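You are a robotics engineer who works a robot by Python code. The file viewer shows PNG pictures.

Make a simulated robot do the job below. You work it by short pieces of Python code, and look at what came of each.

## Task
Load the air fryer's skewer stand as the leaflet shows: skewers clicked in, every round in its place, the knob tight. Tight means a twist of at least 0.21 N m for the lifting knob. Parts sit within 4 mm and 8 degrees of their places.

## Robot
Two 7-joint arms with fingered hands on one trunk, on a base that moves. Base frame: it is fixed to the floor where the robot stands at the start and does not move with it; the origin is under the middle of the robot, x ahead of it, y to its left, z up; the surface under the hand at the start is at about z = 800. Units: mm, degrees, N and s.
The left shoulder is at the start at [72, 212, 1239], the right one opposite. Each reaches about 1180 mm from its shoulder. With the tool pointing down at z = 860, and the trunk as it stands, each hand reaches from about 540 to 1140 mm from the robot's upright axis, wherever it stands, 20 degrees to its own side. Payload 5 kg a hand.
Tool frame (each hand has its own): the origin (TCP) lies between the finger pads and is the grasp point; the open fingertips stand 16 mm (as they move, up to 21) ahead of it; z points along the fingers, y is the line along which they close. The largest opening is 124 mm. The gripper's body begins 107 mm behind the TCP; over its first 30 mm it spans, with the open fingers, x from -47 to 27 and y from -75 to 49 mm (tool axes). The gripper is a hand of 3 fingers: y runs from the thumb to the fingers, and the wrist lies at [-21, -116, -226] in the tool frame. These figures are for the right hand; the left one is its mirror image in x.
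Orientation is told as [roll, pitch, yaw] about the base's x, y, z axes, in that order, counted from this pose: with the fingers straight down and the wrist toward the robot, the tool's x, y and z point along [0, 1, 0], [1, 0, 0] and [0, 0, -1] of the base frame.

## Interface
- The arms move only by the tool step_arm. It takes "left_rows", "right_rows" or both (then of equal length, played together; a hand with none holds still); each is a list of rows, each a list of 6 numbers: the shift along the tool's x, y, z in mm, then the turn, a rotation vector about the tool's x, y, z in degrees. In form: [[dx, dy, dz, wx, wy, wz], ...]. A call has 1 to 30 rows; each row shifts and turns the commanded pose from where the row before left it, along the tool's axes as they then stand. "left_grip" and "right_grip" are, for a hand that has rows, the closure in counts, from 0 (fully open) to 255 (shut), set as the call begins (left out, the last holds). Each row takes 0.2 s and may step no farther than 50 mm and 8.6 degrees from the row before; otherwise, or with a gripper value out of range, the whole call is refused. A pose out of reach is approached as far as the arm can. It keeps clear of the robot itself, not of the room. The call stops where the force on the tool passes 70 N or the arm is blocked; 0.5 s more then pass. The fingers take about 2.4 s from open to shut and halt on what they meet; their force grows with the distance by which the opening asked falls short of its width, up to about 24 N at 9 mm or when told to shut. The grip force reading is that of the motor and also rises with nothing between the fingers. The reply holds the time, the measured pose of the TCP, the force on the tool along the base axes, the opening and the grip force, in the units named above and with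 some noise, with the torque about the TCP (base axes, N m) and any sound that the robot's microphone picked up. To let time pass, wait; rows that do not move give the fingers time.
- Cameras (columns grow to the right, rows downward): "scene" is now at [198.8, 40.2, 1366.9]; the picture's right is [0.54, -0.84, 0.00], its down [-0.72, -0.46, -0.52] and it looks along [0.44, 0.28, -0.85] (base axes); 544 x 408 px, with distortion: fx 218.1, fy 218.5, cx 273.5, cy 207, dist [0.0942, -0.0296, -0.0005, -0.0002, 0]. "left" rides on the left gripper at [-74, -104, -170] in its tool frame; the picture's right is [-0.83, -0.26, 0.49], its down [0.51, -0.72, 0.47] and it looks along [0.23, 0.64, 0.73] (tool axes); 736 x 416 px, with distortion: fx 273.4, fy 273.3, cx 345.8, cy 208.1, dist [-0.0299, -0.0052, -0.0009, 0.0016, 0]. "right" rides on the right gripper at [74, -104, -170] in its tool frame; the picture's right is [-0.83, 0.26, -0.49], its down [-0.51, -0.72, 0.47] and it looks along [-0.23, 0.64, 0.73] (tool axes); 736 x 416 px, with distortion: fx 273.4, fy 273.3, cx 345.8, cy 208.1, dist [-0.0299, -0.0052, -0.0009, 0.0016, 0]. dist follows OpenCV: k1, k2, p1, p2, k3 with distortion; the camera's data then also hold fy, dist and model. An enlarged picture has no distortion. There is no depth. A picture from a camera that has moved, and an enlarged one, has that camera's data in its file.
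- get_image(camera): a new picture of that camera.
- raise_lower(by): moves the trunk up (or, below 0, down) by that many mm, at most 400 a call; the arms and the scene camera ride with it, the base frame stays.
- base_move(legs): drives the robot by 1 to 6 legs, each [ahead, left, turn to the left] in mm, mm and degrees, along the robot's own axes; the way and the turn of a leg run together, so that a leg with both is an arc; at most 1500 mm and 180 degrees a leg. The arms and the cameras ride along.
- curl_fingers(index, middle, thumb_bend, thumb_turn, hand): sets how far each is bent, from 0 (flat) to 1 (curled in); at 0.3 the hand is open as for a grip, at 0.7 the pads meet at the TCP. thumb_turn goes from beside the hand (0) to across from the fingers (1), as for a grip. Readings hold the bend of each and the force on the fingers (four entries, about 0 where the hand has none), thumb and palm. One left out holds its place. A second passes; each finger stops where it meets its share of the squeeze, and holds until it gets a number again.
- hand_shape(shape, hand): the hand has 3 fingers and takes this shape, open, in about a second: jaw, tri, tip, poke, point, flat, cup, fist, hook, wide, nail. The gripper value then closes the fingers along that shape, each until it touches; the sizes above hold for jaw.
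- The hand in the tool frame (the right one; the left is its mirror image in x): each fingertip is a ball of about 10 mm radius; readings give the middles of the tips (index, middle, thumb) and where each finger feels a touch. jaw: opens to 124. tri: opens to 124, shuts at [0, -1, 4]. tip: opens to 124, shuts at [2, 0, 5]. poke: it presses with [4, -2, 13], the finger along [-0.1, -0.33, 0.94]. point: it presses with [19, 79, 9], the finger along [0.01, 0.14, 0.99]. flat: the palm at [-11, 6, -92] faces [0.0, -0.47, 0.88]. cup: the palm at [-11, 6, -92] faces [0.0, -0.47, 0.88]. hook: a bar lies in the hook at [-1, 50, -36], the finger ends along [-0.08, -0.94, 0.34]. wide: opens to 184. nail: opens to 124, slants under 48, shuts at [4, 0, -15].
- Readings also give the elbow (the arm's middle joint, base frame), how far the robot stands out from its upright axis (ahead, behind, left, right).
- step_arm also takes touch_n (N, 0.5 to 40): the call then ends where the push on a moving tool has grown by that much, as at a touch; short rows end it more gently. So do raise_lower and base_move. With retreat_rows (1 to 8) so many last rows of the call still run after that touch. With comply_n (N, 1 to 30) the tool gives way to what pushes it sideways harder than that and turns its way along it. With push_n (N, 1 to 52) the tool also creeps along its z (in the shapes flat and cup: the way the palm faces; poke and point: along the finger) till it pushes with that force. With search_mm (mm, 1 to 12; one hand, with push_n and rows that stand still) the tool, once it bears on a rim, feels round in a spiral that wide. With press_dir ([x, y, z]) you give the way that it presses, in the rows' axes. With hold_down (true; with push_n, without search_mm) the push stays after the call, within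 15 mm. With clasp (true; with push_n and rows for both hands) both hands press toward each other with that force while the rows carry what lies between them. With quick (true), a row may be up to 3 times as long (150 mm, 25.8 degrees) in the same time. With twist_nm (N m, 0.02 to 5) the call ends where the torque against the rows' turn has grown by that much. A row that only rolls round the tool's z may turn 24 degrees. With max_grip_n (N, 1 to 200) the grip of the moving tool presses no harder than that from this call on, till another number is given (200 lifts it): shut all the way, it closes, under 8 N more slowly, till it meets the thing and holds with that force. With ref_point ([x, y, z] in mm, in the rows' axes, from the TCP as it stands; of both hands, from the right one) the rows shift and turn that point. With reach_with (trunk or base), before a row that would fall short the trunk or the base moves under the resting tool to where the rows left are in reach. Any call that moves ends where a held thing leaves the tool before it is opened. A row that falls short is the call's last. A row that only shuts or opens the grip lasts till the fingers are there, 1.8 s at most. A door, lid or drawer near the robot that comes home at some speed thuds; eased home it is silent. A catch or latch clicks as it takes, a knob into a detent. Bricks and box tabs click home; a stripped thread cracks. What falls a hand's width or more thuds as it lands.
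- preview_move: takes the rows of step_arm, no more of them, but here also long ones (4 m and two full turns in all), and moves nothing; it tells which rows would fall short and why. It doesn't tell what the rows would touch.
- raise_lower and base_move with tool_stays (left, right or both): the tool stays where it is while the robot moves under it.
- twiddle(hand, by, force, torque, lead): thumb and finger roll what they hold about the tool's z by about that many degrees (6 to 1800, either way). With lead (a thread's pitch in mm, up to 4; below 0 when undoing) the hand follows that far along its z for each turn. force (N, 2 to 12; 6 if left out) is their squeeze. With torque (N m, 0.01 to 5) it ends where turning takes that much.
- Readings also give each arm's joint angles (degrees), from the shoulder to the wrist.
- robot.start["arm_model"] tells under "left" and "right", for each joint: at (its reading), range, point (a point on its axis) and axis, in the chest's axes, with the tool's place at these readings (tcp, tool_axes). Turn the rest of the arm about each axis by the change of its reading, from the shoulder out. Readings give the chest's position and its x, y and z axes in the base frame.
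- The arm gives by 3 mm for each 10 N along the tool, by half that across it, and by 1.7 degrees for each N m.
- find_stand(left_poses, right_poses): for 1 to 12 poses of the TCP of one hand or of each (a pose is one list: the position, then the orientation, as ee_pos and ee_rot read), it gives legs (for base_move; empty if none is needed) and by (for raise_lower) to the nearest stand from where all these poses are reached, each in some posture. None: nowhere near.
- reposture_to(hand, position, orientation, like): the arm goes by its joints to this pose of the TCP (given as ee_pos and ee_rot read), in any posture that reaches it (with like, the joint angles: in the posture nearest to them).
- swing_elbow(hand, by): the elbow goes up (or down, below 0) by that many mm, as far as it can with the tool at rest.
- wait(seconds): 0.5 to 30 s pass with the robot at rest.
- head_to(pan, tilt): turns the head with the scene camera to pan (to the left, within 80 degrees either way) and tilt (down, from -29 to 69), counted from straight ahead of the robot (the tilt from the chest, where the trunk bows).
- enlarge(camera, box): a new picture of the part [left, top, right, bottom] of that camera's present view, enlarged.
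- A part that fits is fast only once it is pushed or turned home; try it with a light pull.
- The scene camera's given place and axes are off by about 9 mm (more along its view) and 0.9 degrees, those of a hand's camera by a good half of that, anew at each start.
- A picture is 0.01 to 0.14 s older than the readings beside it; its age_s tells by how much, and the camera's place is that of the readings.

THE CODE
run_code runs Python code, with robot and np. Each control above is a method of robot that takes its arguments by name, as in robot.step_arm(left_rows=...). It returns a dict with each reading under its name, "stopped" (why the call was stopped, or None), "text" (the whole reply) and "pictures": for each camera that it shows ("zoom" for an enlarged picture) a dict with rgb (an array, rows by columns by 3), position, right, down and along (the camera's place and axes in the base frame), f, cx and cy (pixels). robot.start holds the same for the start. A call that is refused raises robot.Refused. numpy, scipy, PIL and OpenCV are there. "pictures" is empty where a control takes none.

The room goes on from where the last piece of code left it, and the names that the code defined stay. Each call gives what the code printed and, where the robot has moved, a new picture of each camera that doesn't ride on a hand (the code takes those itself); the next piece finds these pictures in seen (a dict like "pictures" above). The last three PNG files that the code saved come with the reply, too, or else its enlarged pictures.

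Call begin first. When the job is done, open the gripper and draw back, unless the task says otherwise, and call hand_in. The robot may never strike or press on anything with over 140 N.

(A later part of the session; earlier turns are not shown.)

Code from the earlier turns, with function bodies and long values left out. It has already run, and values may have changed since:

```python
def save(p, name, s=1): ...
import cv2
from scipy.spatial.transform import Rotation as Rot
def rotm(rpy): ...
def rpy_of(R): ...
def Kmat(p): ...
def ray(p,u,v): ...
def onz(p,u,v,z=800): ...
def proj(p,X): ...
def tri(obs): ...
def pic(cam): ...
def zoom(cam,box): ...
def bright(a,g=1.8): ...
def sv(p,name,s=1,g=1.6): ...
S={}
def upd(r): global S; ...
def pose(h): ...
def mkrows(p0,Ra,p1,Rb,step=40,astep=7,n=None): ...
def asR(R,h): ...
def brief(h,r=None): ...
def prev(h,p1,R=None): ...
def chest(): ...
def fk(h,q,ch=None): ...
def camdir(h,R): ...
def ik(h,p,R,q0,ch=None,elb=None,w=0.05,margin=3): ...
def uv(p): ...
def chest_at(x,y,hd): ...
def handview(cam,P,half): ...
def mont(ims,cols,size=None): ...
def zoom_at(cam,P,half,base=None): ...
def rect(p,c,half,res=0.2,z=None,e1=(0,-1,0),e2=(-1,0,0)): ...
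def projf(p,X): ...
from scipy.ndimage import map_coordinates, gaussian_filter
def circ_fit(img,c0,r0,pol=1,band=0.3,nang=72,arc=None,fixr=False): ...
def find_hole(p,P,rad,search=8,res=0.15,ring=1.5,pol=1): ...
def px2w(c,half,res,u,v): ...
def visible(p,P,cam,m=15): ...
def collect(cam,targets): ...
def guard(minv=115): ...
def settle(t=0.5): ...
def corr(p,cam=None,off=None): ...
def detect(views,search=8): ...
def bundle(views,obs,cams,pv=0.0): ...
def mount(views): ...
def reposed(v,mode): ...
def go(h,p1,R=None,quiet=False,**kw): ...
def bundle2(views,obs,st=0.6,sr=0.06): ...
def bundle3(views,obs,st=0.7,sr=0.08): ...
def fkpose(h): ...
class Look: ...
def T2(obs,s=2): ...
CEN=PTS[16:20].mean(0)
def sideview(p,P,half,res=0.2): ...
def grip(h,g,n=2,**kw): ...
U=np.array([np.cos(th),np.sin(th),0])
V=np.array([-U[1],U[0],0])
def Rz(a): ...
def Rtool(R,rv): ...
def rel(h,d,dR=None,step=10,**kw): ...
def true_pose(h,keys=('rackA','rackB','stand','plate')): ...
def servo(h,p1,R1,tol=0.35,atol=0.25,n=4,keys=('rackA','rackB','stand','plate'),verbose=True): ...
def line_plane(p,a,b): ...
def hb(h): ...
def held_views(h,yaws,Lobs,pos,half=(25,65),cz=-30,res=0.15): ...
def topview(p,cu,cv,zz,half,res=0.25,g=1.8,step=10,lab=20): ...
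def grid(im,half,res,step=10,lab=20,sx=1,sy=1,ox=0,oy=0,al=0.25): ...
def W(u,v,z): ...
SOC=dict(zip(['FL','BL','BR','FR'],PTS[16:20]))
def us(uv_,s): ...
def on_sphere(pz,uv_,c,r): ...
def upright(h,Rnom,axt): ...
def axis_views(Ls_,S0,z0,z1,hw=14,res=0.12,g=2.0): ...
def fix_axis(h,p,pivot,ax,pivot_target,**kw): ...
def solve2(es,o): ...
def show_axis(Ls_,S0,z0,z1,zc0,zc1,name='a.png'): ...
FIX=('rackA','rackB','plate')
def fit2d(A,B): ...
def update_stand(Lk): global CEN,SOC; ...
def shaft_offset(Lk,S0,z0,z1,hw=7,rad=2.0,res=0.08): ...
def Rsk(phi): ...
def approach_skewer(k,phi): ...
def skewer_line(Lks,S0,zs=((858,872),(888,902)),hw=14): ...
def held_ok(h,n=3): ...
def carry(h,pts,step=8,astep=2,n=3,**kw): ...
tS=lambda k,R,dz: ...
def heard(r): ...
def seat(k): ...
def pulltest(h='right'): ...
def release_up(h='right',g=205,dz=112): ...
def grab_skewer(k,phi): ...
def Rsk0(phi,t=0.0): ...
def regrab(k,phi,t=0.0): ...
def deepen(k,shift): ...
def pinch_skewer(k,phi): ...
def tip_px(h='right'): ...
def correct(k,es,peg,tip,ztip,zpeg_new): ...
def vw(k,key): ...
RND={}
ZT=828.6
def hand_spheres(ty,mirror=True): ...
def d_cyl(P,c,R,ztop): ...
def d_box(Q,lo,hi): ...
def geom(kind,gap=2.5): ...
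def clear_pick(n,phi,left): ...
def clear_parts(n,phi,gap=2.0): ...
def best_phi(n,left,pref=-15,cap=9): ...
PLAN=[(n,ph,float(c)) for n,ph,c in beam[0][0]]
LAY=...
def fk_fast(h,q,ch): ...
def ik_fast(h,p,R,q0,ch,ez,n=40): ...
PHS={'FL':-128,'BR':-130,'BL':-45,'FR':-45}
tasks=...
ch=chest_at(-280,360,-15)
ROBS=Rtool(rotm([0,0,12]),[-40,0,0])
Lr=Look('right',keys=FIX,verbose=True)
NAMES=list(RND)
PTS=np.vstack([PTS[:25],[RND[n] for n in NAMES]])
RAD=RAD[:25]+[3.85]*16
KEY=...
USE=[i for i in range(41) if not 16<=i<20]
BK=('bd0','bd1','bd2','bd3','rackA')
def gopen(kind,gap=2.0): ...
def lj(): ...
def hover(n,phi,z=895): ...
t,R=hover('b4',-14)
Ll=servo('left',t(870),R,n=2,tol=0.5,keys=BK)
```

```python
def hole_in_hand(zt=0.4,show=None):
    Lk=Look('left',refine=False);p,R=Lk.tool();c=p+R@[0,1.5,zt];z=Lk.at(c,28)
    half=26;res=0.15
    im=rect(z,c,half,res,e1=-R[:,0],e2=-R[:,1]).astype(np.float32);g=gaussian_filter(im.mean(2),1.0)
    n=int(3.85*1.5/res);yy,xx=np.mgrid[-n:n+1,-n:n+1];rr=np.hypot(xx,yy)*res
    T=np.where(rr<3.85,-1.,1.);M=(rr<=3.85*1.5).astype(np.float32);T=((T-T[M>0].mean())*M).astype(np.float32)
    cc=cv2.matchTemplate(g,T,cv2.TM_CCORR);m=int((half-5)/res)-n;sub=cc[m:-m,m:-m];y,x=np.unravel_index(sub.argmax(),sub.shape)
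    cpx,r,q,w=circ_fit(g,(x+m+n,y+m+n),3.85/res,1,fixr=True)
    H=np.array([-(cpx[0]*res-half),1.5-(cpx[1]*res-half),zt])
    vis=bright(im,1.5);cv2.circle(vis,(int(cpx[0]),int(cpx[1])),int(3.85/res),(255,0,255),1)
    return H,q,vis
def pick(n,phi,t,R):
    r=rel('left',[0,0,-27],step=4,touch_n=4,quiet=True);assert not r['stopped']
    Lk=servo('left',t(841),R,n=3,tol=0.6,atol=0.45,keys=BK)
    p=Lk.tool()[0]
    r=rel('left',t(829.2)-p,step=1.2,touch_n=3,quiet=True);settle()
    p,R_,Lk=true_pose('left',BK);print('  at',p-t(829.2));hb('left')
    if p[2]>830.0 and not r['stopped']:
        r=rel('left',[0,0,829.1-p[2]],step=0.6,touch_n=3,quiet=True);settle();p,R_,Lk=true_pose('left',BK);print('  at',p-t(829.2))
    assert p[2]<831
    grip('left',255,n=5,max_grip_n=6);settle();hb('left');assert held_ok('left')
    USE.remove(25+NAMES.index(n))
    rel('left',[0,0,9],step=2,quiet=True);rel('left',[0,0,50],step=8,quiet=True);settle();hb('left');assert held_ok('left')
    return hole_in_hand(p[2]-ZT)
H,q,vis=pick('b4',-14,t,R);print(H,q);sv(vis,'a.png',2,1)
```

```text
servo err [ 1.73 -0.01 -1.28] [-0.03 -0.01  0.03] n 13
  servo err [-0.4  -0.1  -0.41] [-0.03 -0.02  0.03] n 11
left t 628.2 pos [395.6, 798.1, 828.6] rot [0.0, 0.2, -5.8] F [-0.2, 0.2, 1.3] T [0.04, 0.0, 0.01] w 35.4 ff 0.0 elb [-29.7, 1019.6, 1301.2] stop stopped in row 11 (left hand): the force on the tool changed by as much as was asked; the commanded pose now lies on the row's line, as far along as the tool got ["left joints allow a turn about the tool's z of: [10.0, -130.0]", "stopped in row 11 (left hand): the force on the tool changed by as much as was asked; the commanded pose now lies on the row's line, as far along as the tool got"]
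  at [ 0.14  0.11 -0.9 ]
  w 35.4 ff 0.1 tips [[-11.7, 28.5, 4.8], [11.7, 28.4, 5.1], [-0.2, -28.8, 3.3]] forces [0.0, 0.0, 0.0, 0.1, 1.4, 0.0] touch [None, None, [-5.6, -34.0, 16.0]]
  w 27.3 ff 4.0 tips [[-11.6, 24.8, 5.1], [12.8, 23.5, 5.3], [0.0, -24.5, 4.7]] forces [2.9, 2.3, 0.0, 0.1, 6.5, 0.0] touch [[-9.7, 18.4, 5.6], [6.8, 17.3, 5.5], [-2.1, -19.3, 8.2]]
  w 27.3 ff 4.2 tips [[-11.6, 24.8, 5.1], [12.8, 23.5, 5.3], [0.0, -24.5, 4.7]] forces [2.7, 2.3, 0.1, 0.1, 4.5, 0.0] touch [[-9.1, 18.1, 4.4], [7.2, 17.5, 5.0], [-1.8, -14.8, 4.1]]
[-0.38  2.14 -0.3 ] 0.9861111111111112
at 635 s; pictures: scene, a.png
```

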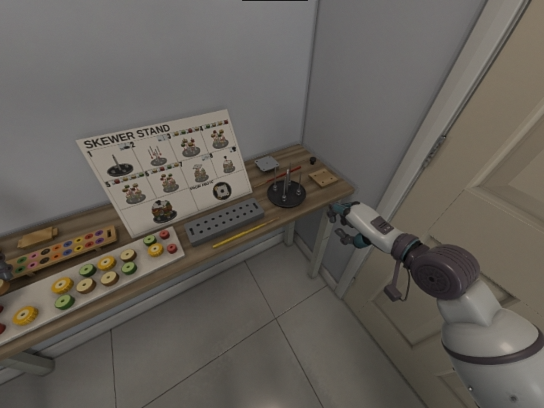

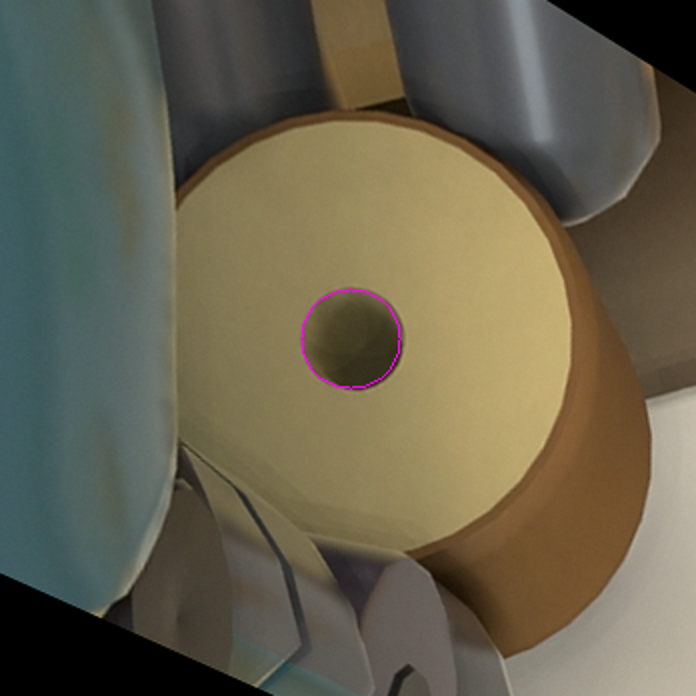

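```python
ZTIP=920.8
def transit(k,H):
    R=rotm([0,0,8.25+PHS[k]]);t=lambda z:np.r_[SOC[k][:2],z]-R@[H[0],H[1],0]
    p0,Ra=pose('left');ph0=S['left_ee_rot'][2]-8.25
    mid=rotm([0,0,8.25+np.clip((ph0+PHS[k])/2,-70,-20)])
    ok=carry('left',[(W(85,min(uv(p0)[1],760)-40,950),rotm([0,0,8.25+np.clip(ph0,-50,0)])),(W(90,480,965),mid),(t(962),R)],step=22,astep=5);lj()
    assert ok
    return t,R
t,R=transit('BL',H)
Ll=servo('left',t(943),R,n=3,tol=0.5,atol=0.45,keys=FIX);print(hole_in_hand(H[2])[:2])
Ls=Look('scene',keys=FIX);Lr=Look('right',keys=FIX)
ims,es=axis_views([Lr,Ls],SOC['BL'],895,960,hw=30,res=0.12)
p,R_=Ll.tool();z=Ll.at([np.r_[SOC[k][:2],ZTIP] for k in SOC],15);top=rect(z,np.r_[CEN[:2],ZTIP],60,0.2,e1=-V,e2=-U)
sv(mont(ims+[bright(top,1.6)],3),'a.png',g=1)
```

```text
joints [97.8, 22.4, -67.8, 90.4, 46.6, -76.4, 42.3] elbow [ 17. 817. 296.]
left no landmarks
  servo err [  0.78   0.42 -20.01] [-0.2   0.15  0.04] n 0
left no landmarks
  servo err [ 0.18 -0.97  0.54] [ 0.02 -0.55 -0.  ] n 0
left no landmarks
  servo err [0.29 0.53 0.15] [-0.08  0.25 -0.01] n 0
left no landmarks
  servo err [ 0.42  0.46 -0.08] [-0.01 -0.01  0.01] n 0
(array([-0.74,  1.79, -0.3 ]), np.float64(0.9027777777777778))
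e1 [[ 0.06 -1.    0.  ]
 [-0.39 -0.92  0.  ]]
at 647 s; pictures: scene, a.png
```

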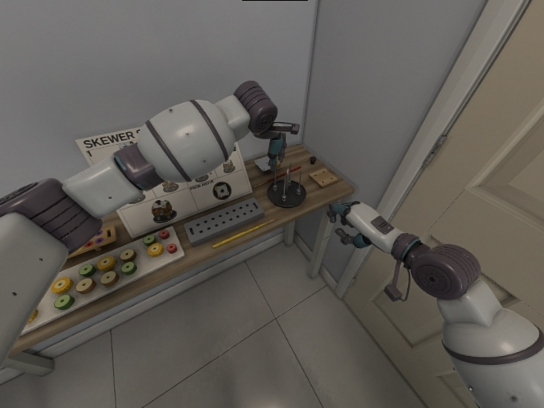

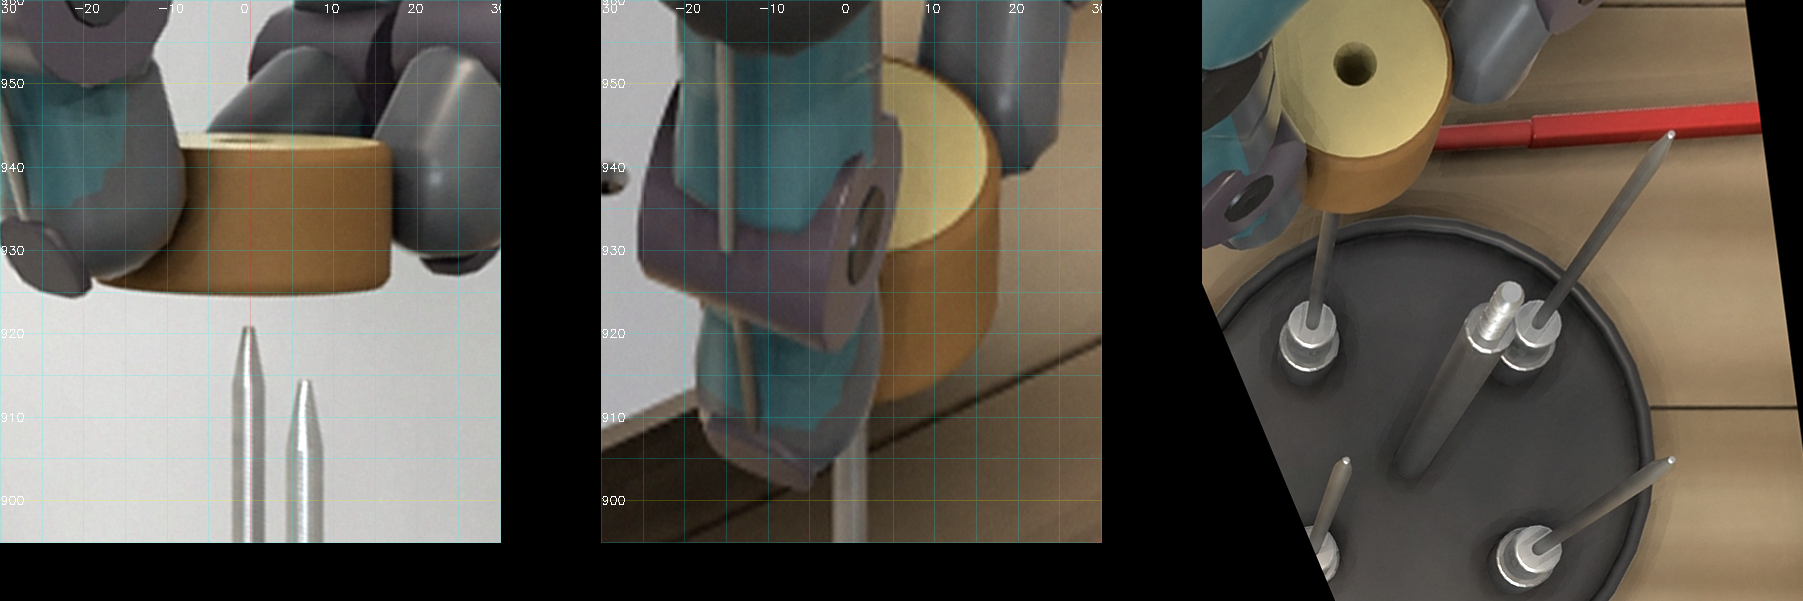

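```python
def find_tips(Lk,skip=None,search=3.5):
    out={};P=[np.r_[SOC[k][:2],ZTIP] for k in SOC]
    for k in SOC:
        if k==skip: continue
        c=np.r_[SOC[k][:2],ZTIP]
        if not visible(Lk.full,c,Lk.cam,12): continue
        z=Lk.at(c,14);res=0.08;half=search+2
        g=rect(z,c,half,res).astype(np.float32).min(2)
        dog=gaussian_filter(g,0.35/res)-gaussian_filter(g,0.9/res);m=int(2/res);sub=dog[m:-m,m:-m]
        y,x=np.unravel_index(sub.argmax(),sub.shape)
        out[k]=(c+[-((y+m)*res-half),-((x+m)*res-half),0],sub.max(),g)
    return out
def stand_seen(Lk,skip):
    T=find_tips(Lk,skip);ks=[k for k in T if T[k][1]>4]
    d={k:(T[k][0]-np.r_[SOC[k][:2],ZTIP])[:2] for k in ks};print('  tips',{k:(d[k].round(1).tolist(),round(float(T[k][1]))) for k in ks})
    if len(ks)>=2:
        A=np.array([np.r_[SOC[k][:2],ZTIP] for k in ks]);B_=np.array([T[k][0] for k in ks]);f,ang=fit2d(A,B_)
        res=np.abs(f(A)-B_).max()
        if res<0.5 and abs(ang)<2: return f(SOC[skip])[0][:2],len(ks)
        print('  tips do not fit',res,ang)
    return None,0
def fkservo(h,p1,R1,tol=0.5,n=2,**kw):
    for i in range(n+1):
        p,R=fkpose(h);d=np.array(p1)-p;rv=Rot.from_matrix(R1@R.T).as_rotvec(degrees=True)
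        if (np.abs(d).max()<tol and np.abs(rv).max()<0.6) or i==n: return d
        r=rel(h,d,rv if np.abs(rv).max()>0.4 else None,quiet=True,**kw);settle()
        if r['stopped']: return None
def place(n,k,layer,H,R):
    settle();Lk=Look('left',refine=False);xy,nn=stand_seen(Lk,k)
    assert xy is not None
    H2,q,vis=hole_in_hand(H[2]);print('  hole',H2,round(q,2),'skewer off',xy-SOC[k][:2]);assert q>0.6 and np.abs(H2-H).max()<2
    t=lambda z:np.r_[xy,z]-R@[H2[0],H2[1],0]
    zs=833.5+18*(layer+1)+H[2]
    d=fkservo('left',t(942),R,step=3);print('  err',d);assert d is not None and np.abs(d[:2]).max()<1.3
    zlist=[z for z in (926,905,885,865) if z>zs+10]+[zs+3]
    for z in zlist:
        p,_=fkpose('left');r=rel('left',t(z)-p,step=1.6 if z==926 else 3,touch_n=2.5,quiet=True)
        if r['stopped']:
            settle();p,_=fkpose('left');F=S['last'].get('left_mean force');print('  stop at',p-t(z),F)
            assert abs(F[2])<1.5,'blocked'
            r=rel('left',t(z)-p,step=1.5,touch_n=3,quiet=True);assert not r['stopped']
    p,_=fkpose('left');r=rel('left',t(zs-1.2)-p,step=0.6,touch_n=2,quiet=True);settle()
    p,_=fkpose('left');print('  seated',p-t(zs),S['last'].get('left_mean force'));assert p[2]<zs+2.5
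    grip('left',gopen(n[0],3.0)[0],max_grip_n=200);settle();assert not held_ok('left',2)
    r=rel('left',t(zs+8)-fkpose('left')[0],step=2,quiet=True)
    r=rel('left',t(955)-fkpose('left')[0],step=5,touch_n=3,quiet=True);assert not r['stopped']
def stack_view(name='a.png'):
    Lr=Look('right',keys=FIX);Ls=Look('scene',keys=FIX)
    ims,es=axis_views([Lr,Ls],CEN,800,935,hw=80,res=0.25,g=1.6);sv(mont(ims,2),name,g=1)
place('b4','BL',0,H,R);stack_view()
```

```text
tips {'FL': ([0.5, -1.1], 58), 'BR': ([0.4, -1.0], 45), 'FR': ([0.5, -0.9], 39)}
  hole [-0.75  1.79 -0.3 ] 0.9 skewer off [ 0.44 -0.98]
  err [-0.4  -0.27  1.21]
left t 661.2 pos [534.7, 67.4, 850.9] rot [-0.1, 0.0, -36.8] F [-0.1, 0.3, 0.7] T [0.0, -0.02, 0.02] w 26.7 ff 4.3 elb [318.2, 572.8, 1043.3] stop stopped in row 6 (left hand): the force on the tool changed by as much as was asked; the commanded pose now lies on the row's line, as far along as the tool got ["left joints allow a turn about the tool's z of: [120.0, -150.0]", 'heard: snap', "stopped in row 6 (left hand): the force on the tool changed by as much as was asked; the commanded pose now lies on the row's line, as far along as the tool got"]
  seated [0.3  0.16 0.83] [-0.28, 0.54, 0.47]
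e1 [[-0.02 -1.    0.  ]
 [-0.46 -0.89  0.  ]]
at 669 s; pictures: scene, a.png
```

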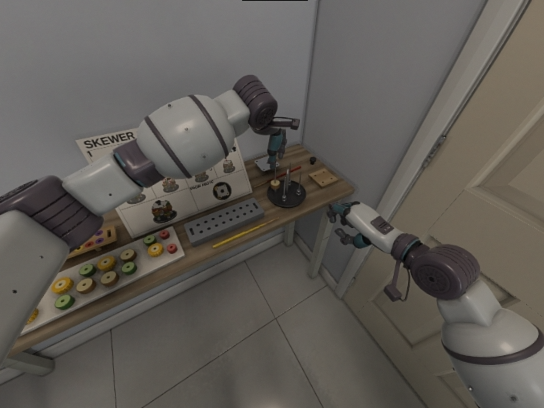

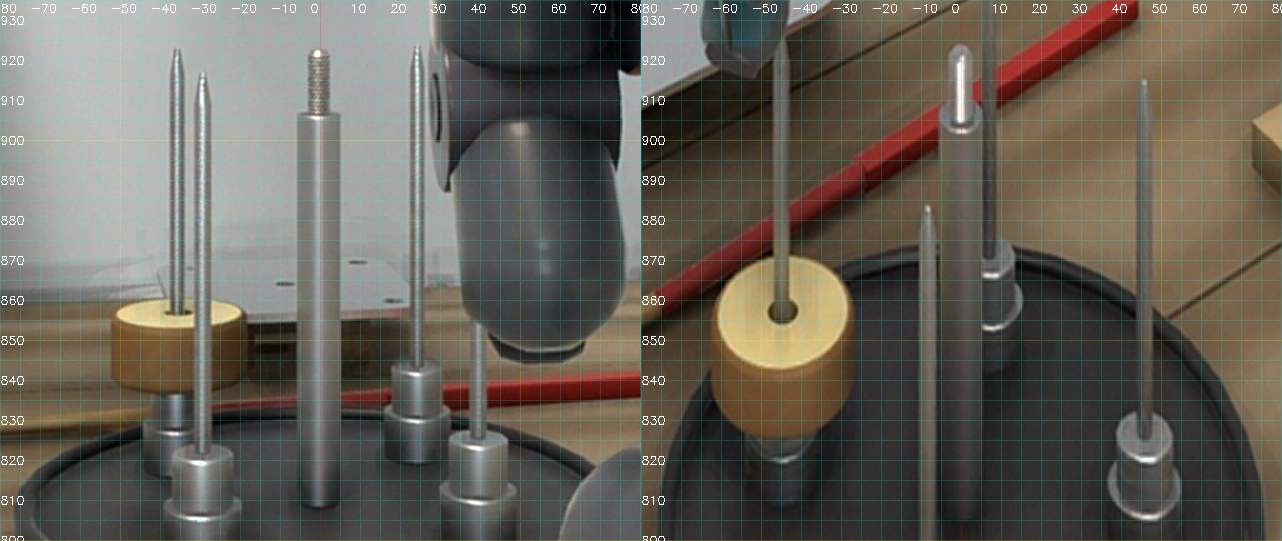

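```python
upd(robot.hand_shape(shape='tri',hand='right'));grip('right',150)
ROBS=Rtool(rotm([0,0,-2]),[-40,0,0]);go('right',W(-150,230,900),ROBS,step=20,astep=4,quiet=True);guard(200)
SNAP={}
_rel=rel
LOG=[]
def rel(h,d,dR=None,step=10,**kw):
    r=_rel(h,d,dR,step=step,**kw);LOG.extend(heard(r));return r
def brief(h,r=None):
    r=r or S;t=r.get('text','')
    extra=[l[:110] for l in t.split('\n') if 'heard' in l or 'out of reach' in l or 'left the' in l]
    print(' ',h,'t',r['t'],r[h+'_ee_pos'],r[h+'_ee_rot'],'F',r[h+'_wrist_force'],'stop',(r.get('stopped') or '')[:70],extra or '')
def hb(h): print('  w',S[h+'_grip_width'],'ff',S[h+'_finger_force'],'f',[S[h+'_finger forces'][i] for i in (0,1,4)],'touch',S['last'].get(h+'_touch'))
def leave_stand():
    r=go('left',W(90,480,965),rotm([0,0,8.25+np.clip(S['left_ee_rot'][2]-8.25,-75,0)]),step=30,astep=7,quiet=True);assert 'out of reach' not in r['text']
    r=go('left',W(85,680,950),rotm([0,0,-15]),step=35,astep=7,quiet=True);assert 'out of reach' not in r['text']
def do_round(i):
    n,phi,c=PLAN[i];layer=i//4;k=LAY[layer][n[0]];print('=====',i,n,'->',k,'layer',layer)
    leave_stand()
    t,R=hover(n,phi,885);lj()
    servo('left',t(868),R,n=1,tol=0.6,keys=BK,verbose=False)
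    H,q,vis=pick(n,phi,t,R);print('  H',H,q);assert q>0.6
    t,R=transit(k,H);del LOG[:]
    fkservo('left',t(945),R,n=1,step=8)
    place(n,k,layer,H,R);SNAP[n]=list(LOG);print('  sounds',LOG)
do_round(1);stack_view()
```

```text
===== 1 c4 -> FR layer 0
  joints [73.3, 112.0, -76.6, 131.6, 43.7, -33.8, 63.5] elbow [-333. 1321.  549.]
  servo err [ 0.14 -0.62  0.74] [-0.05 -0.15  0.19] n 11
  servo err [-0.1  -0.49  0.59] [ 0.13  0.31 -0.31] n 11
  at [0.2  0.05 1.44]
  w 38.6 ff 0.1 f [0.0, 0.1, 0.0] touch None
  at [ 0.26  0.05 -0.55]
  w 29.6 ff 5.9 f [3.5, 2.3, 6.0] touch [[-10.5, 18.5, 4.9], [8.2, 17.5, 4.8], [-0.6, -16.4, 4.5]]
  w 25.7 ff 5.7 f [3.5, 1.9, 4.6] touch [[-10.8, 17.2, 4.2], [8.6, 16.1, 5.3], [-0.7, -17.7, 3.9]]
  H [-1.65  0.47  0.05] 1.0
  joints [99.2, 15.0, -71.0, 88.5, 44.4, -78.5, 48.5] elbow [  8. 751. 304.]
  tips {'FL': ([-0.4, -0.2], 54), 'BL': ([2.1, 2.1], 16)}
  tips do not fit 1.3814214159432936 1.5657410925236575
Traceback (most recent call last):
  File "code102", line 26, in <module>
    do_round(1);stack_view()
    ~~~~~~~~^^^
  File "code102", line 25, in do_round
    place(n,k,layer,H,R);SNAP[n]=list(LOG);print('  sounds',LOG)
    ~~~~~^^^^^^^^^^^^^^^
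  File "code101", line 31, in place
    assert xy is not None
           ^^^^^^^^^^^^^^
AssertionError
at 707 s; pictures: scene, 1564_zoom.png, 1565_zoom.png, 1566_zoom.png
```

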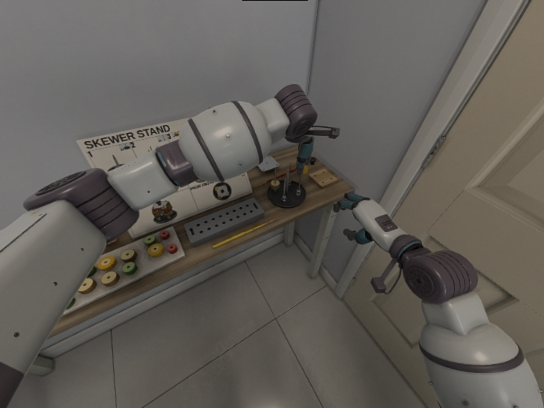

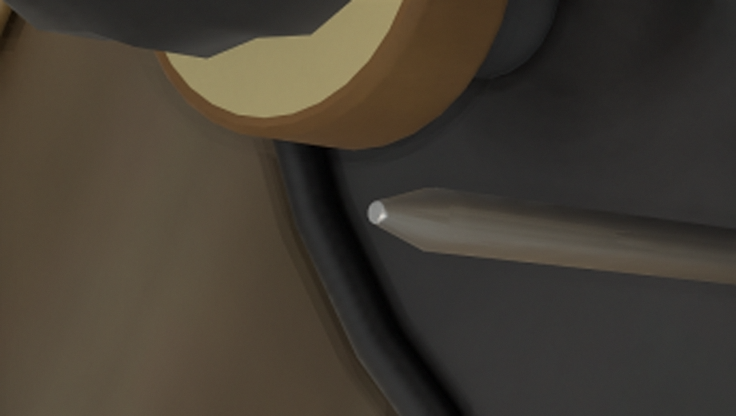

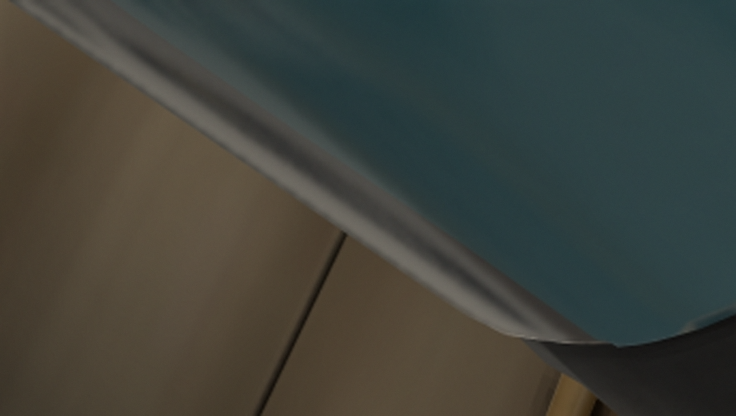

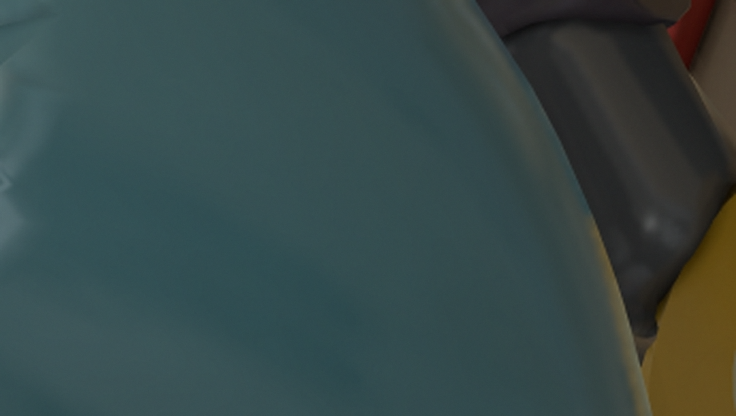

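```python
def sight_tip(k,H,R):
    c=np.r_[SOC[k][:2],948]-R@[H[0],H[1],0]+R[:,0]*32
    go('left',c,R,step=10,quiet=True);settle()
    Lk=Look('left',refine=False);T=find_tips(Lk)
    d={m:((T[m][0]-np.r_[SOC[m][:2],ZTIP])[:2].round(1).tolist(),round(float(T[m][1]))) for m in T};print('  tips',d)
    assert T[k][1]>14 and np.abs(d[k][0]).max()<2.6
    return T[k][0][:2],T[k][2]
def place(n,k,layer,H,R):
    xy,g=sight_tip(k,H,R)
    H2,q,vis=hole_in_hand(H[2]);print('  hole',H2,round(q,2));assert q>0.6 and np.abs(H2-H).max()<2
    t=lambda z:np.r_[xy,z]-R@[H2[0],H2[1],0]
    zs=833.5+18*(layer+1)+H[2]
    rel('left',t(946)-fkpose('left')[0],step=6,quiet=True);settle()
    d=fkservo('left',t(942),R,step=3);print('  err',d);assert d is not None and np.abs(d[:2]).max()<1.3
    zlist=[z for z in (926,905,885,865) if z>zs+10]+[zs+3]
    for z in zlist:
        p,_=fkpose('left');r=rel('left',t(z)-p,step=1.6 if z==zlist[0] else 3,touch_n=2.5,quiet=True)
        if r['stopped']:
            settle();p,_=fkpose('left');F=S['last'].get('left_mean force');print('  stop at',p-t(z),F)
            assert abs(F[2])<1.5,'blocked'
            r=rel('left',t(z)-p,step=1.5,touch_n=3,quiet=True);assert not r['stopped']
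    p,_=fkpose('left');r=rel('left',t(zs-1.2)-p,step=0.6,touch_n=2.5,quiet=True);settle()
    for j in range(2):
        if LOG: break
        r=rel('left',[0,0,-1.5],step=0.5,touch_n=3.5,quiet=True);settle();LOG.extend(heard(S['last']))
    p,_=fkpose('left');print('  seated',p-t(zs),S['last'].get('left_mean force'));assert p[2]<zs+2.5
    grip('left',gopen(n[0],3.0)[0],max_grip_n=200);LOG.extend(heard(S['last']));settle();assert not held_ok('left',2)
    r=rel('left',t(zs+8)-fkpose('left')[0],step=2,quiet=True)
    r=rel('left',t(955)-fkpose('left')[0],step=5,touch_n=3,quiet=True);assert not r['stopped']
def do_round(i):
    global H,R
    n,phi,c=PLAN[i];layer=i//4;k=LAY[layer][n[0]];print('=====',i,n,'->',k,'layer',layer)
    leave_stand()
    t,R=hover(n,phi,885);lj()
    servo('left',t(868),R,n=1,tol=0.6,keys=BK,verbose=False)
    H,q,vis=pick(n,phi,t,R);print('  H',H,q);assert q>0.6
    t,R=transit(k,H);del LOG[:]
    place(n,k,layer,H,R);SNAP[n]=list(LOG);print('  sounds',LOG)
H=np.array([-1.65,0.47,0.05]);R=rotm([0,0,8.25+PHS['FR']]);del LOG[:]
place('c4','FR',0,H,R);SNAP['c4']=list(LOG);print(LOG);stack_view()
```

```text
tips {'FL': ([0.4, -1.0], 56), 'BL': ([1.1, -0.4], 1), 'BR': ([0.9, -1.3], 34), 'FR': ([0.3, -1.2], 33)}
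  hole [-3.64 -0.62  0.05] 1.0
  err [-0.26  0.57  0.07]
  left t 724.4 [483.6, -7.2, 854.2] [0.1, -0.2, -36.8] F [-0.3, -0.7, 0.1] stop stopped in row 7 (left hand): the force on the tool changed by as much 
  seated [0.02 0.56 3.61] [0.0, 0.14, 0.47]
Traceback (most recent call last):
  File "code103", line 41, in <module>
    place('c4','FR',0,H,R);SNAP['c4']=list(LOG);print(LOG);stack_view()
    ~~~~~^^^^^^^^^^^^^^^^^
  File "code103", line 27, in place
    p,_=fkpose('left');print('  seated',p-t(zs),S['last'].get('left_mean force'));assert p[2]<zs+2.5
                                                                                         ^^^^^^^^^^^
AssertionError
at 725 s; pictures: scene, 1573_zoom.png, 1574_zoom.png, 1576_zoom.png
```

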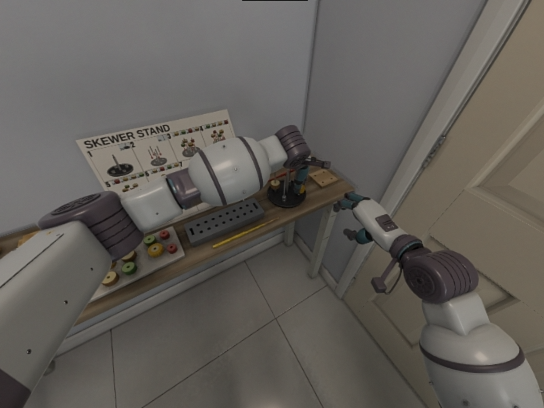

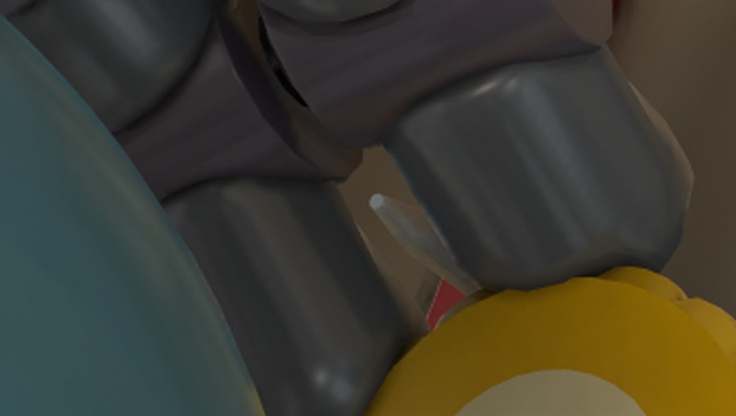

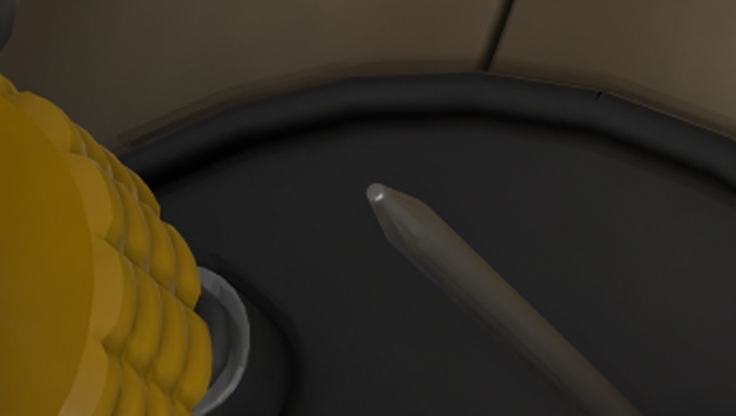

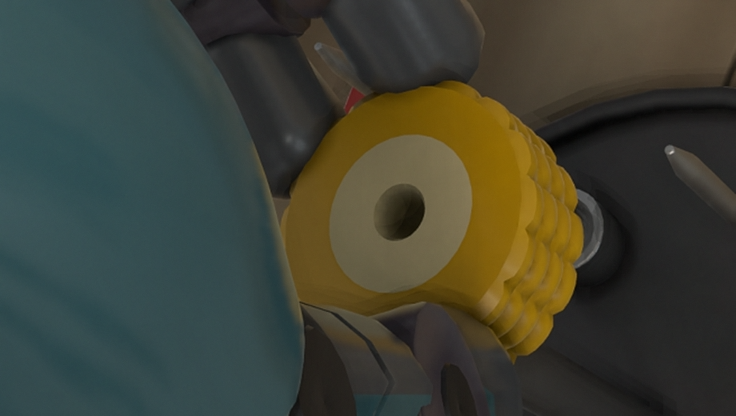

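```python
print(LOG);hb('left');print(S['left_fingertips'])
Lr=Look('right',keys=FIX);Ls=Look('scene',keys=FIX)
ims,es=axis_views([Lr,Ls],SOC['FR'],815,880,hw=40,res=0.13,g=1.6);sv(mont(ims,2),'a.png',g=1)
```

```text
['heard: pop']
  w 25.1 ff 6.2 f [4.1, 0.9, 5.1] touch [[-11.2, 16.4, 4.4], [7.8, 12.5, 3.4], [-1.3, -18.7, 4.4]]
[[-12.6, 24.0, 5.2], [13.2, 19.7, 4.5], [0.1, -23.2, 4.6]]
e1 [[-0.14 -0.99  0.  ]
 [-0.52 -0.85  0.  ]]
at 725 s; pictures: a.png
```

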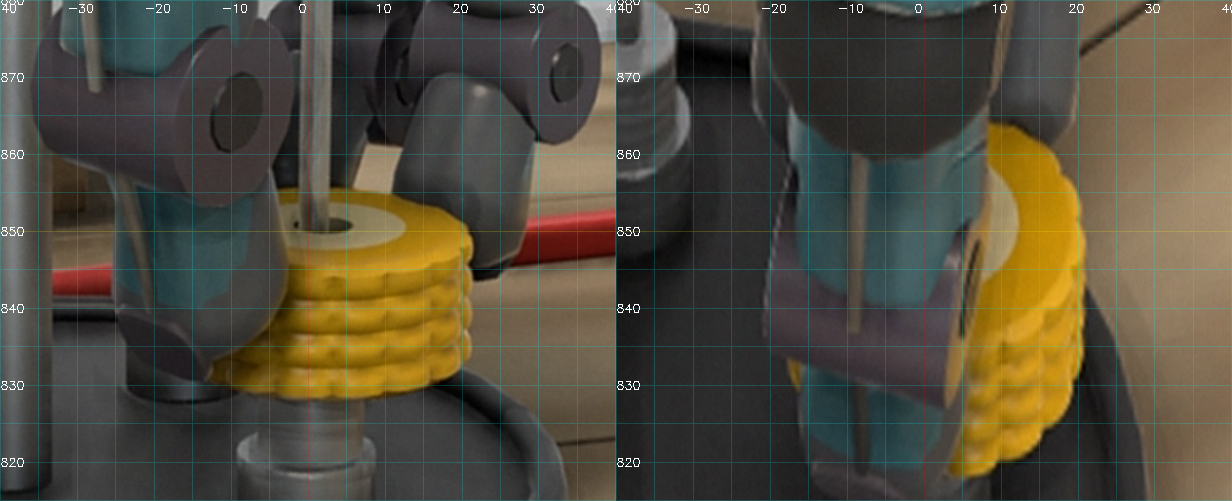

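```python
def let_go(n,t,zs):
    grip('left',gopen(n[0],3.0)[0],max_grip_n=200);LOG.extend(heard(S['last']));settle();assert not held_ok('left',2)
    p=fkpose('left')[0];r=rel('left',t(p[2]+8)-p,step=2,quiet=True)
    r=rel('left',t(955)-fkpose('left')[0],step=5,touch_n=3,quiet=True);assert not r['stopped']
p=fkpose('left')[0];let_go('c4',lambda z:np.r_[p[:2],z],0);SNAP['c4']=list(LOG)
VD=np.array([0.435,0.61])
def slid(H):
    H2,q,vis=hole_in_hand(H[2]);dz=max(0,-((H2-H)[:2]@VD)/(VD@VD))
    return np.r_[H2[:2]+dz*VD,H[2]+dz],dz,q
def transit(k,H):
    R=rotm([0,0,8.25+PHS[k]]);c=np.r_[SOC[k][:2],952]-R@[H[0],H[1],0]+R[:,0]*32
    p0,Ra=pose('left');ph0=S['left_ee_rot'][2]-8.25
    mid=rotm([0,0,8.25+np.clip((ph0+PHS[k])/2,-90,-25)])
    for w in [(W(85,min(uv(p0)[1],760)-40,930),rotm([0,0,8.25+np.clip(ph0,-50,-10)])),(W(90,470,955),mid),(c,R)]:
        assert carry('left',[w],step=22,astep=5)
        Hs,dz,q=slid(H);print('  slide %.1f'%dz,end='')
    print();lj()
    return None,R
def sight_tip(k,H,R):
    settle();Lk=Look('left',refine=False);T=find_tips(Lk)
    d={m:((T[m][0]-np.r_[SOC[m][:2],ZTIP])[:2].round(1).tolist(),round(float(T[m][1]))) for m in T};print('  tips',d)
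    assert T[k][1]>14 and np.abs(d[k][0]).max()<2.6
    return T[k][0][:2],T[k][2]
def place(n,k,layer,H,R):
    xy,g=sight_tip(k,H,R)
    H2,dz,q=slid(H);print('  hole',H2,'slide %.1f'%dz,round(q,2));assert q>0.6 and dz<5
    t=lambda z:np.r_[xy,z]-R@[H2[0],H2[1],0]
    zs=833.0+18*(layer+1)+H2[2]+0.8
    rel('left',t(944+dz)-fkpose('left')[0],step=7,quiet=True);settle()
    d=fkservo('left',t(942+dz),R,step=3,n=1,tol=0.7);print('  err',d);assert d is not None and np.abs(d[:2]).max()<1.5
    zlist=[z for z in (926,905,885,865) if z>zs+10]+[zs+3]
    for z in zlist:
        p,_=fkpose('left');r=rel('left',t(z)-p,step=1.8 if z==zlist[0] else 3,touch_n=2.5,quiet=True)
        if r['stopped']:
            settle();p,_=fkpose('left');F=S['last'].get('left_mean force');print('  stop at',p-t(z),F)
            if p[2]<zs+5: break
            assert abs(F[2])<1.5,'blocked'
            r=rel('left',t(z)-p,step=1.5,touch_n=3,quiet=True);assert not r['stopped']
    for j in range(3):
        if LOG: break
        p,_=fkpose('left');r=rel('left',t(zs-1.2)-p if j==0 else [0,0,-1.5],step=0.6,touch_n=2.5+j*0.7,quiet=True);settle();LOG.extend(heard(S['last']))
    p,_=fkpose('left');print('  seated',p-t(zs),S['last'].get('left_mean force'));assert p[2]<zs+3
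    let_go(n,t,zs)
do_round(2);stack_view()
```

```text
===== 2 r2 -> BR layer 0
  joints [81.0, 62.8, -65.0, 125.1, 35.4, -90.5, 86.6] elbow [ -75. 1149.  305.]
  servo err [ 0.27 -0.31  0.03] [-0.01  0.16  0.21] n 12
  at [-1.04 -0.1  -0.98]
  w 27.5 ff 0.0 f [0.0, 0.0, 0.0] touch None
  w 16.6 ff 6.4 f [2.6, 2.7, 5.5] touch [[-8.5, 10.5, 4.4], [8.6, 9.7, 5.6], [-0.5, -12.4, 4.1]]
  w 17.5 ff 6.0 f [2.7, 2.8, 5.5] touch [[-8.6, 11.1, 4.8], [8.0, 11.2, 4.6], [0.7, -12.5, 3.0]]
  H [ 0.03  1.5  -0.38] 0.9444444444444444
  slide 0.0  slide 0.0  slide 0.0
  joints [108.4, -2.3, -66.9, 27.7, 101.4, -84.0, -78.0] elbow [-33. 618. 377.]
  tips {'FL': ([0.7, -1.9], 51), 'BL': ([0.7, -2.0], 42), 'BR': ([0.5, -2.0], 37), 'FR': ([0.5, -2.3], 33)}
  hole [ 1.27  0.86 -0.38] slide 0.0 0.81
  err [-0.83  0.32 -2.1 ]
  seated [-0.04 -0.53  1.98] None
  sounds ['heard: pop']
e1 [[-0.04 -1.    0.  ]
 [-0.46 -0.89  0.  ]]
at 780 s; pictures: scene, a.png
```

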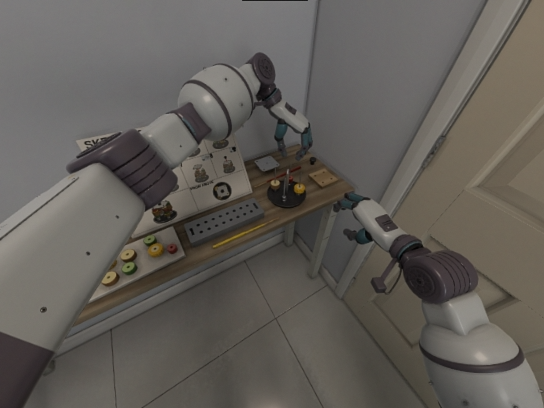

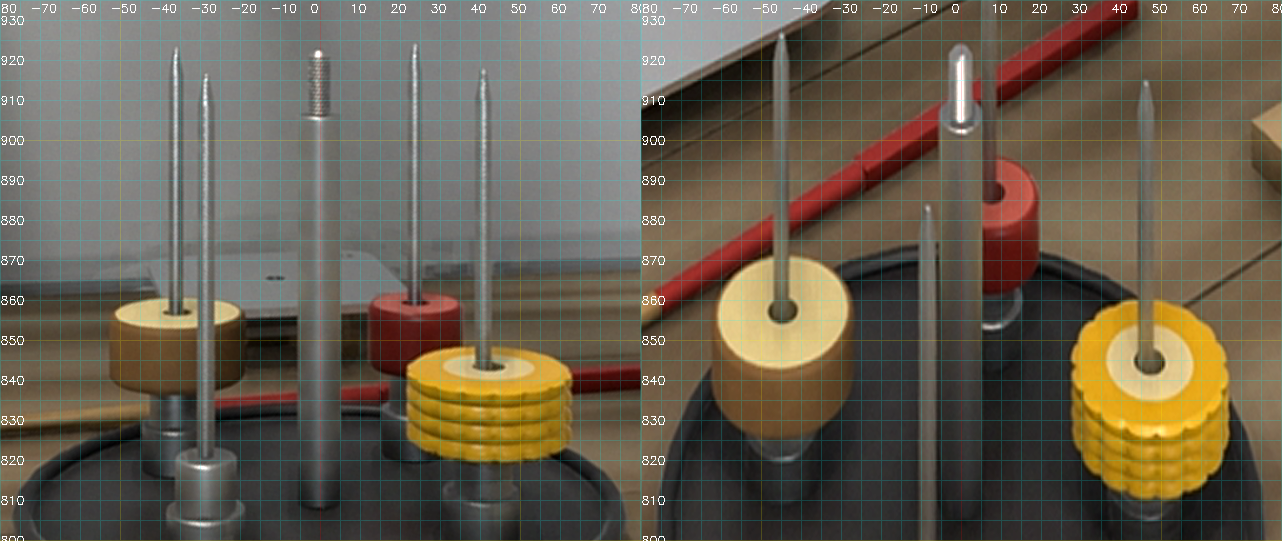

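```python
def layer_heights(layer,Lks):
    out={}
    for kind,k in LAY[layer].items():
        zt=833.1+18*(layer+1);ob=[]
        for Lk in Lks:
            c=np.r_[SOC[k][:2],zt]
            if not visible(Lk.full,c,Lk.cam,12): continue
            z=Lk.at(c,26);rad={'r':11.6,'g':14.4,'b':16.35,'c':11}[kind];res=0.12;half=rad+7
            im=gaussian_filter(rect(z,c,half,res).astype(np.float32),(1,1,0))
            cp_,rr,q,w=circ_fit(im,(half/res,half/res),rad/res,0,band=0.3,fixr=(kind!='c'))
            X=c+[-(cp_[1]*res-half),-(cp_[0]*res-half),0]
            if q>0.45: ob.append((z,*projf(z,X[None])[0]))
        if len(ob)>=2:
            X,e=tri(ob);out[k]=(X-np.r_[SOC[k][:2],zt]).round(1).tolist()+[round(max(e),1)]
        else: out[k]=None
    return out
def own_axis(Lk,z0,z1,hw=24,res=0.16):
    ims=[]
    for k in ('BL','FL','BR','FR'):
        c=np.r_[SOC[k][:2],(z0+z1)/2];z=Lk.at([np.r_[SOC[k][:2],z0],np.r_[SOC[k][:2],z1]],hw*0.8)
        ims.append(grid(bright(sideview(z,c,(hw,(z1-z0)/2),res)[0],1.6),(hw,(z1-z0)/2),res,step=5,lab=10,sy=-1,oy=c[2],al=0.2))
    return ims
do_round(3)
leave_stand()
Lr=Look('right',keys=FIX);Ls=Look('scene',keys=FIX);print(layer_heights(0,[Lr,Ls]))
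sv(mont(own_axis(Lr,815,870),4),'a.png',g=1)
```

```text
===== 3 g1 -> FL layer 0
  joints [82.6, 77.7, -68.2, 121.0, 60.6, -49.2, 28.7] elbow [-136. 1233.  373.]
  servo err [-0.88 -0.61 -1.18] [0.01 0.07 0.16] n 13
  servo err [-0.87 -0.6  -0.18] [-0.01  0.03  0.16] n 13
  servo err [ 0.42 -0.05  0.71] [-0.01  0.08 -0.33] n 13
  servo err [ 0.61 -0.1  -0.28] [-0.19 -0.37  0.17] n 13
  at [ 0.65 -0.37 -0.55]
  w 32.2 ff 0.1 f [0.0, 0.0, 0.1] touch None
  w 25.5 ff 6.2 f [2.0, 2.2, 4.5] touch [[-9.6, 15.4, 5.1], [8.8, 13.7, 3.9], [-1.3, -13.1, 2.9]]
  w 25.4 ff 6.0 f [2.1, 2.1, 4.4] touch [[-8.7, 15.5, 5.2], [9.7, 13.8, 3.7], [-1.2, -12.8, 2.7]]
  H [-0.52  2.84  0.05] 0.9583333333333334
  slide 0.0  slide 0.6  slide 0.6
  joints [102.5, 15.4, -69.7, 65.2, 100.9, -77.7, -58.2] elbow [ 14. 755. 328.]
  tips {'FL': ([0.7, 0.1], 35), 'BL': ([0.8, -0.2], 35), 'BR': ([-3.5, 2.3], 2), 'FR': ([2.3, -1.5], 11)}
  hole [-0.96  3.15  0.67] slide 0.6 0.99
  err [-0.41  0.69 -0.  ]
  seated [-0.25  0.2   1.6 ] None
  sounds ['heard: pop']
{'FL': [-0.4, 1.7, -0.5, np.float64(0.0)], 'BL': [0.1, -0.4, -0.5, np.float64(0.0)], 'FR': [0.3, -1.7, -0.6, np.float64(0.0)], 'BR': None}
at 834 s; pictures: scene, a.png
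```

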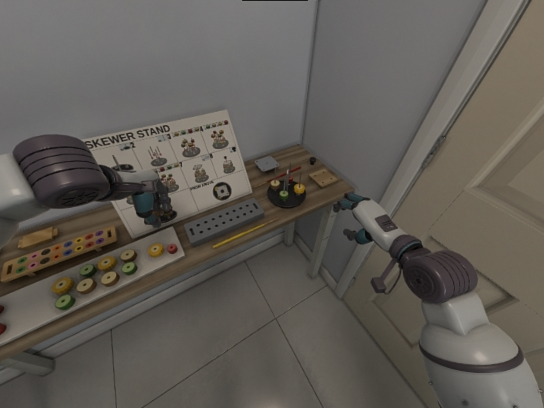

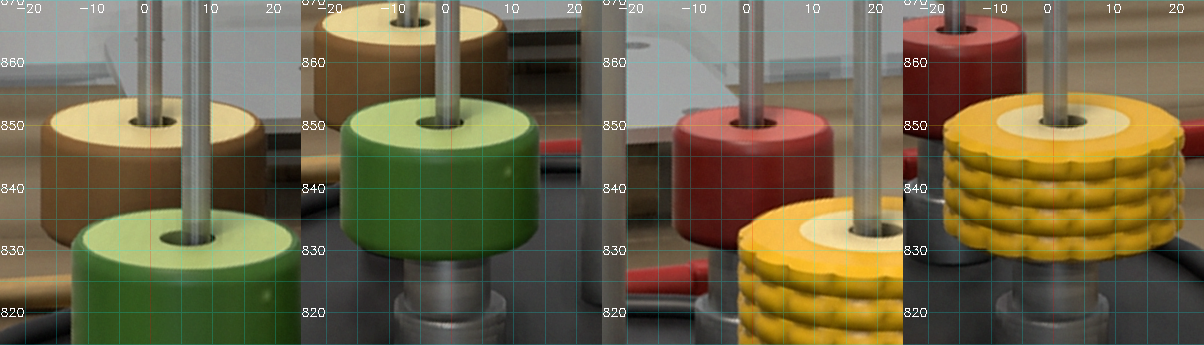

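```python
import inspect
do_round(4)
```

```text
===== 4 c1 -> BR layer 1
  joints [83.2, 74.2, -71.1, 132.2, 38.2, -73.8, 75.2] elbow [-116. 1211.  358.]
  servo err [ 0.    1.06 -1.02] [-0.04 -0.03 -0.01] n 13
  servo err [ 0.49 -0.36  0.35] [-0.05 -0.   -0.01] n 12
  at [-0.02  0.28  0.5 ]
  w 40.4 ff 0.1 f [0.0, 0.0, 0.0] touch None
  w 28.7 ff 5.8 f [4.0, 1.3, 5.4] touch [[-11.1, 17.5, 5.3], [7.4, 15.9, 4.0], [-1.6, -18.2, 3.8]]
  w 27.2 ff 6.4 f [4.2, 1.7, 5.9] touch [[-10.5, 16.7, 5.5], [8.2, 16.8, 5.4], [-1.0, -18.0, 4.3]]
  H [-1.24  0.72  1.1 ] 1.0
  slide 0.0  slide 0.0  slide 0.0
  joints [109.4, -2.6, -71.1, 27.0, 105.2, -82.7, -78.2] elbow [-33. 612. 382.]
  tips {'FL': ([0.7, -1.3], 51), 'BL': ([1.0, -1.7], 40), 'BR': ([1.0, -2.0], 38), 'FR': ([0.6, -2.5], 34)}
  hole [-0.83  1.23  1.1 ] slide 0.0 0.97
  err [-0.67  0.38 -0.42]
  left t 877.3 [548.1, 2.4, 869.2] [0.1, 0.0, -121.5] F [-0.6, 0.4, 0.8] stop stopped in row 3 (left hand): the force on the tool changed by as much 
  seated [ 1.    2.03 -1.7 ] [-1.23, -0.53, 2.97]
  sounds []
at 887 s; pictures: scene, 1849_zoom.png, 1850_zoom.png, 1852_zoom.png
```

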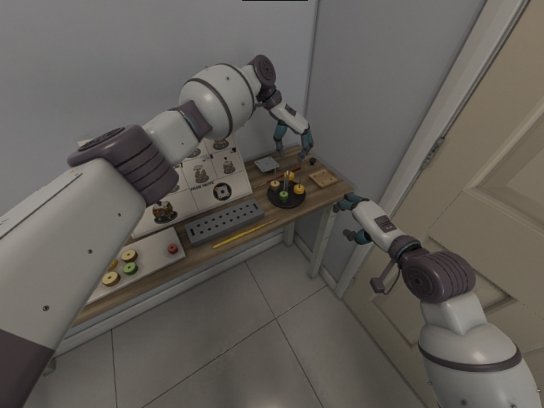

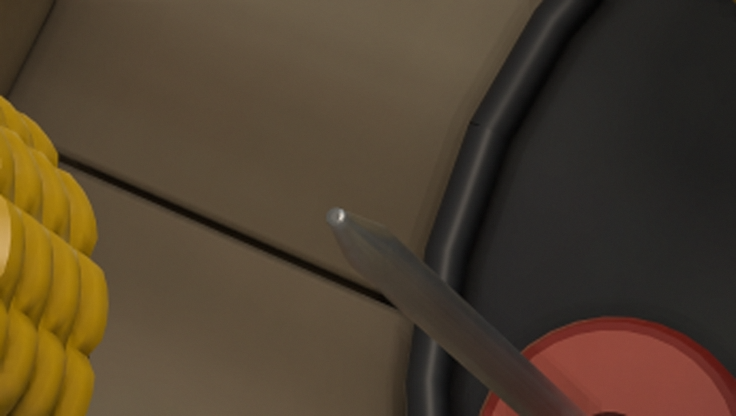

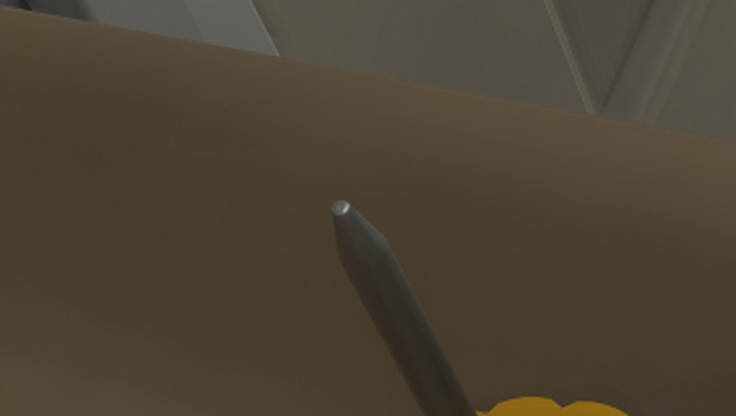

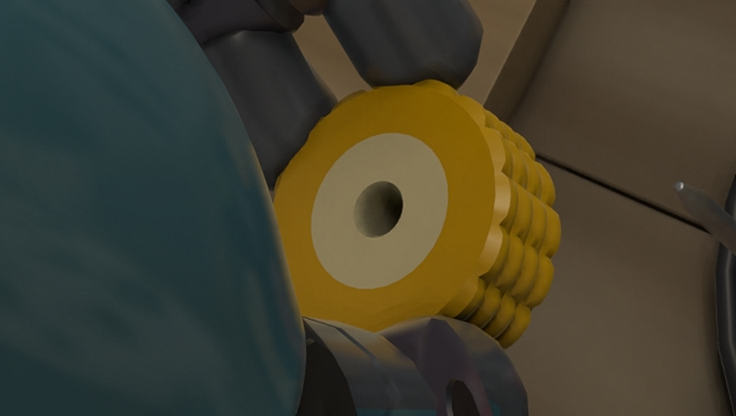

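```python
Lr=Look('right',keys=FIX);Ls=Look('scene',keys=FIX)
z=Lr.at(np.r_[CEN[:2],865],75);sv(z['rgb'],'b.png',g=1.4)
ims,es=axis_views([Lr,Ls],CEN,800,935,hw=80,res=0.25,g=1.6);sv(mont(ims,2),'a.png',g=1)
print(layer_heights(1,[Lr,Ls]))
```

```text
e1 [[-0.04 -1.    0.  ]
 [-0.46 -0.89  0.  ]]
{'FL': None, 'BL': None, 'FR': None, 'BR': None}
at 887 s; pictures: b.png, a.png
```

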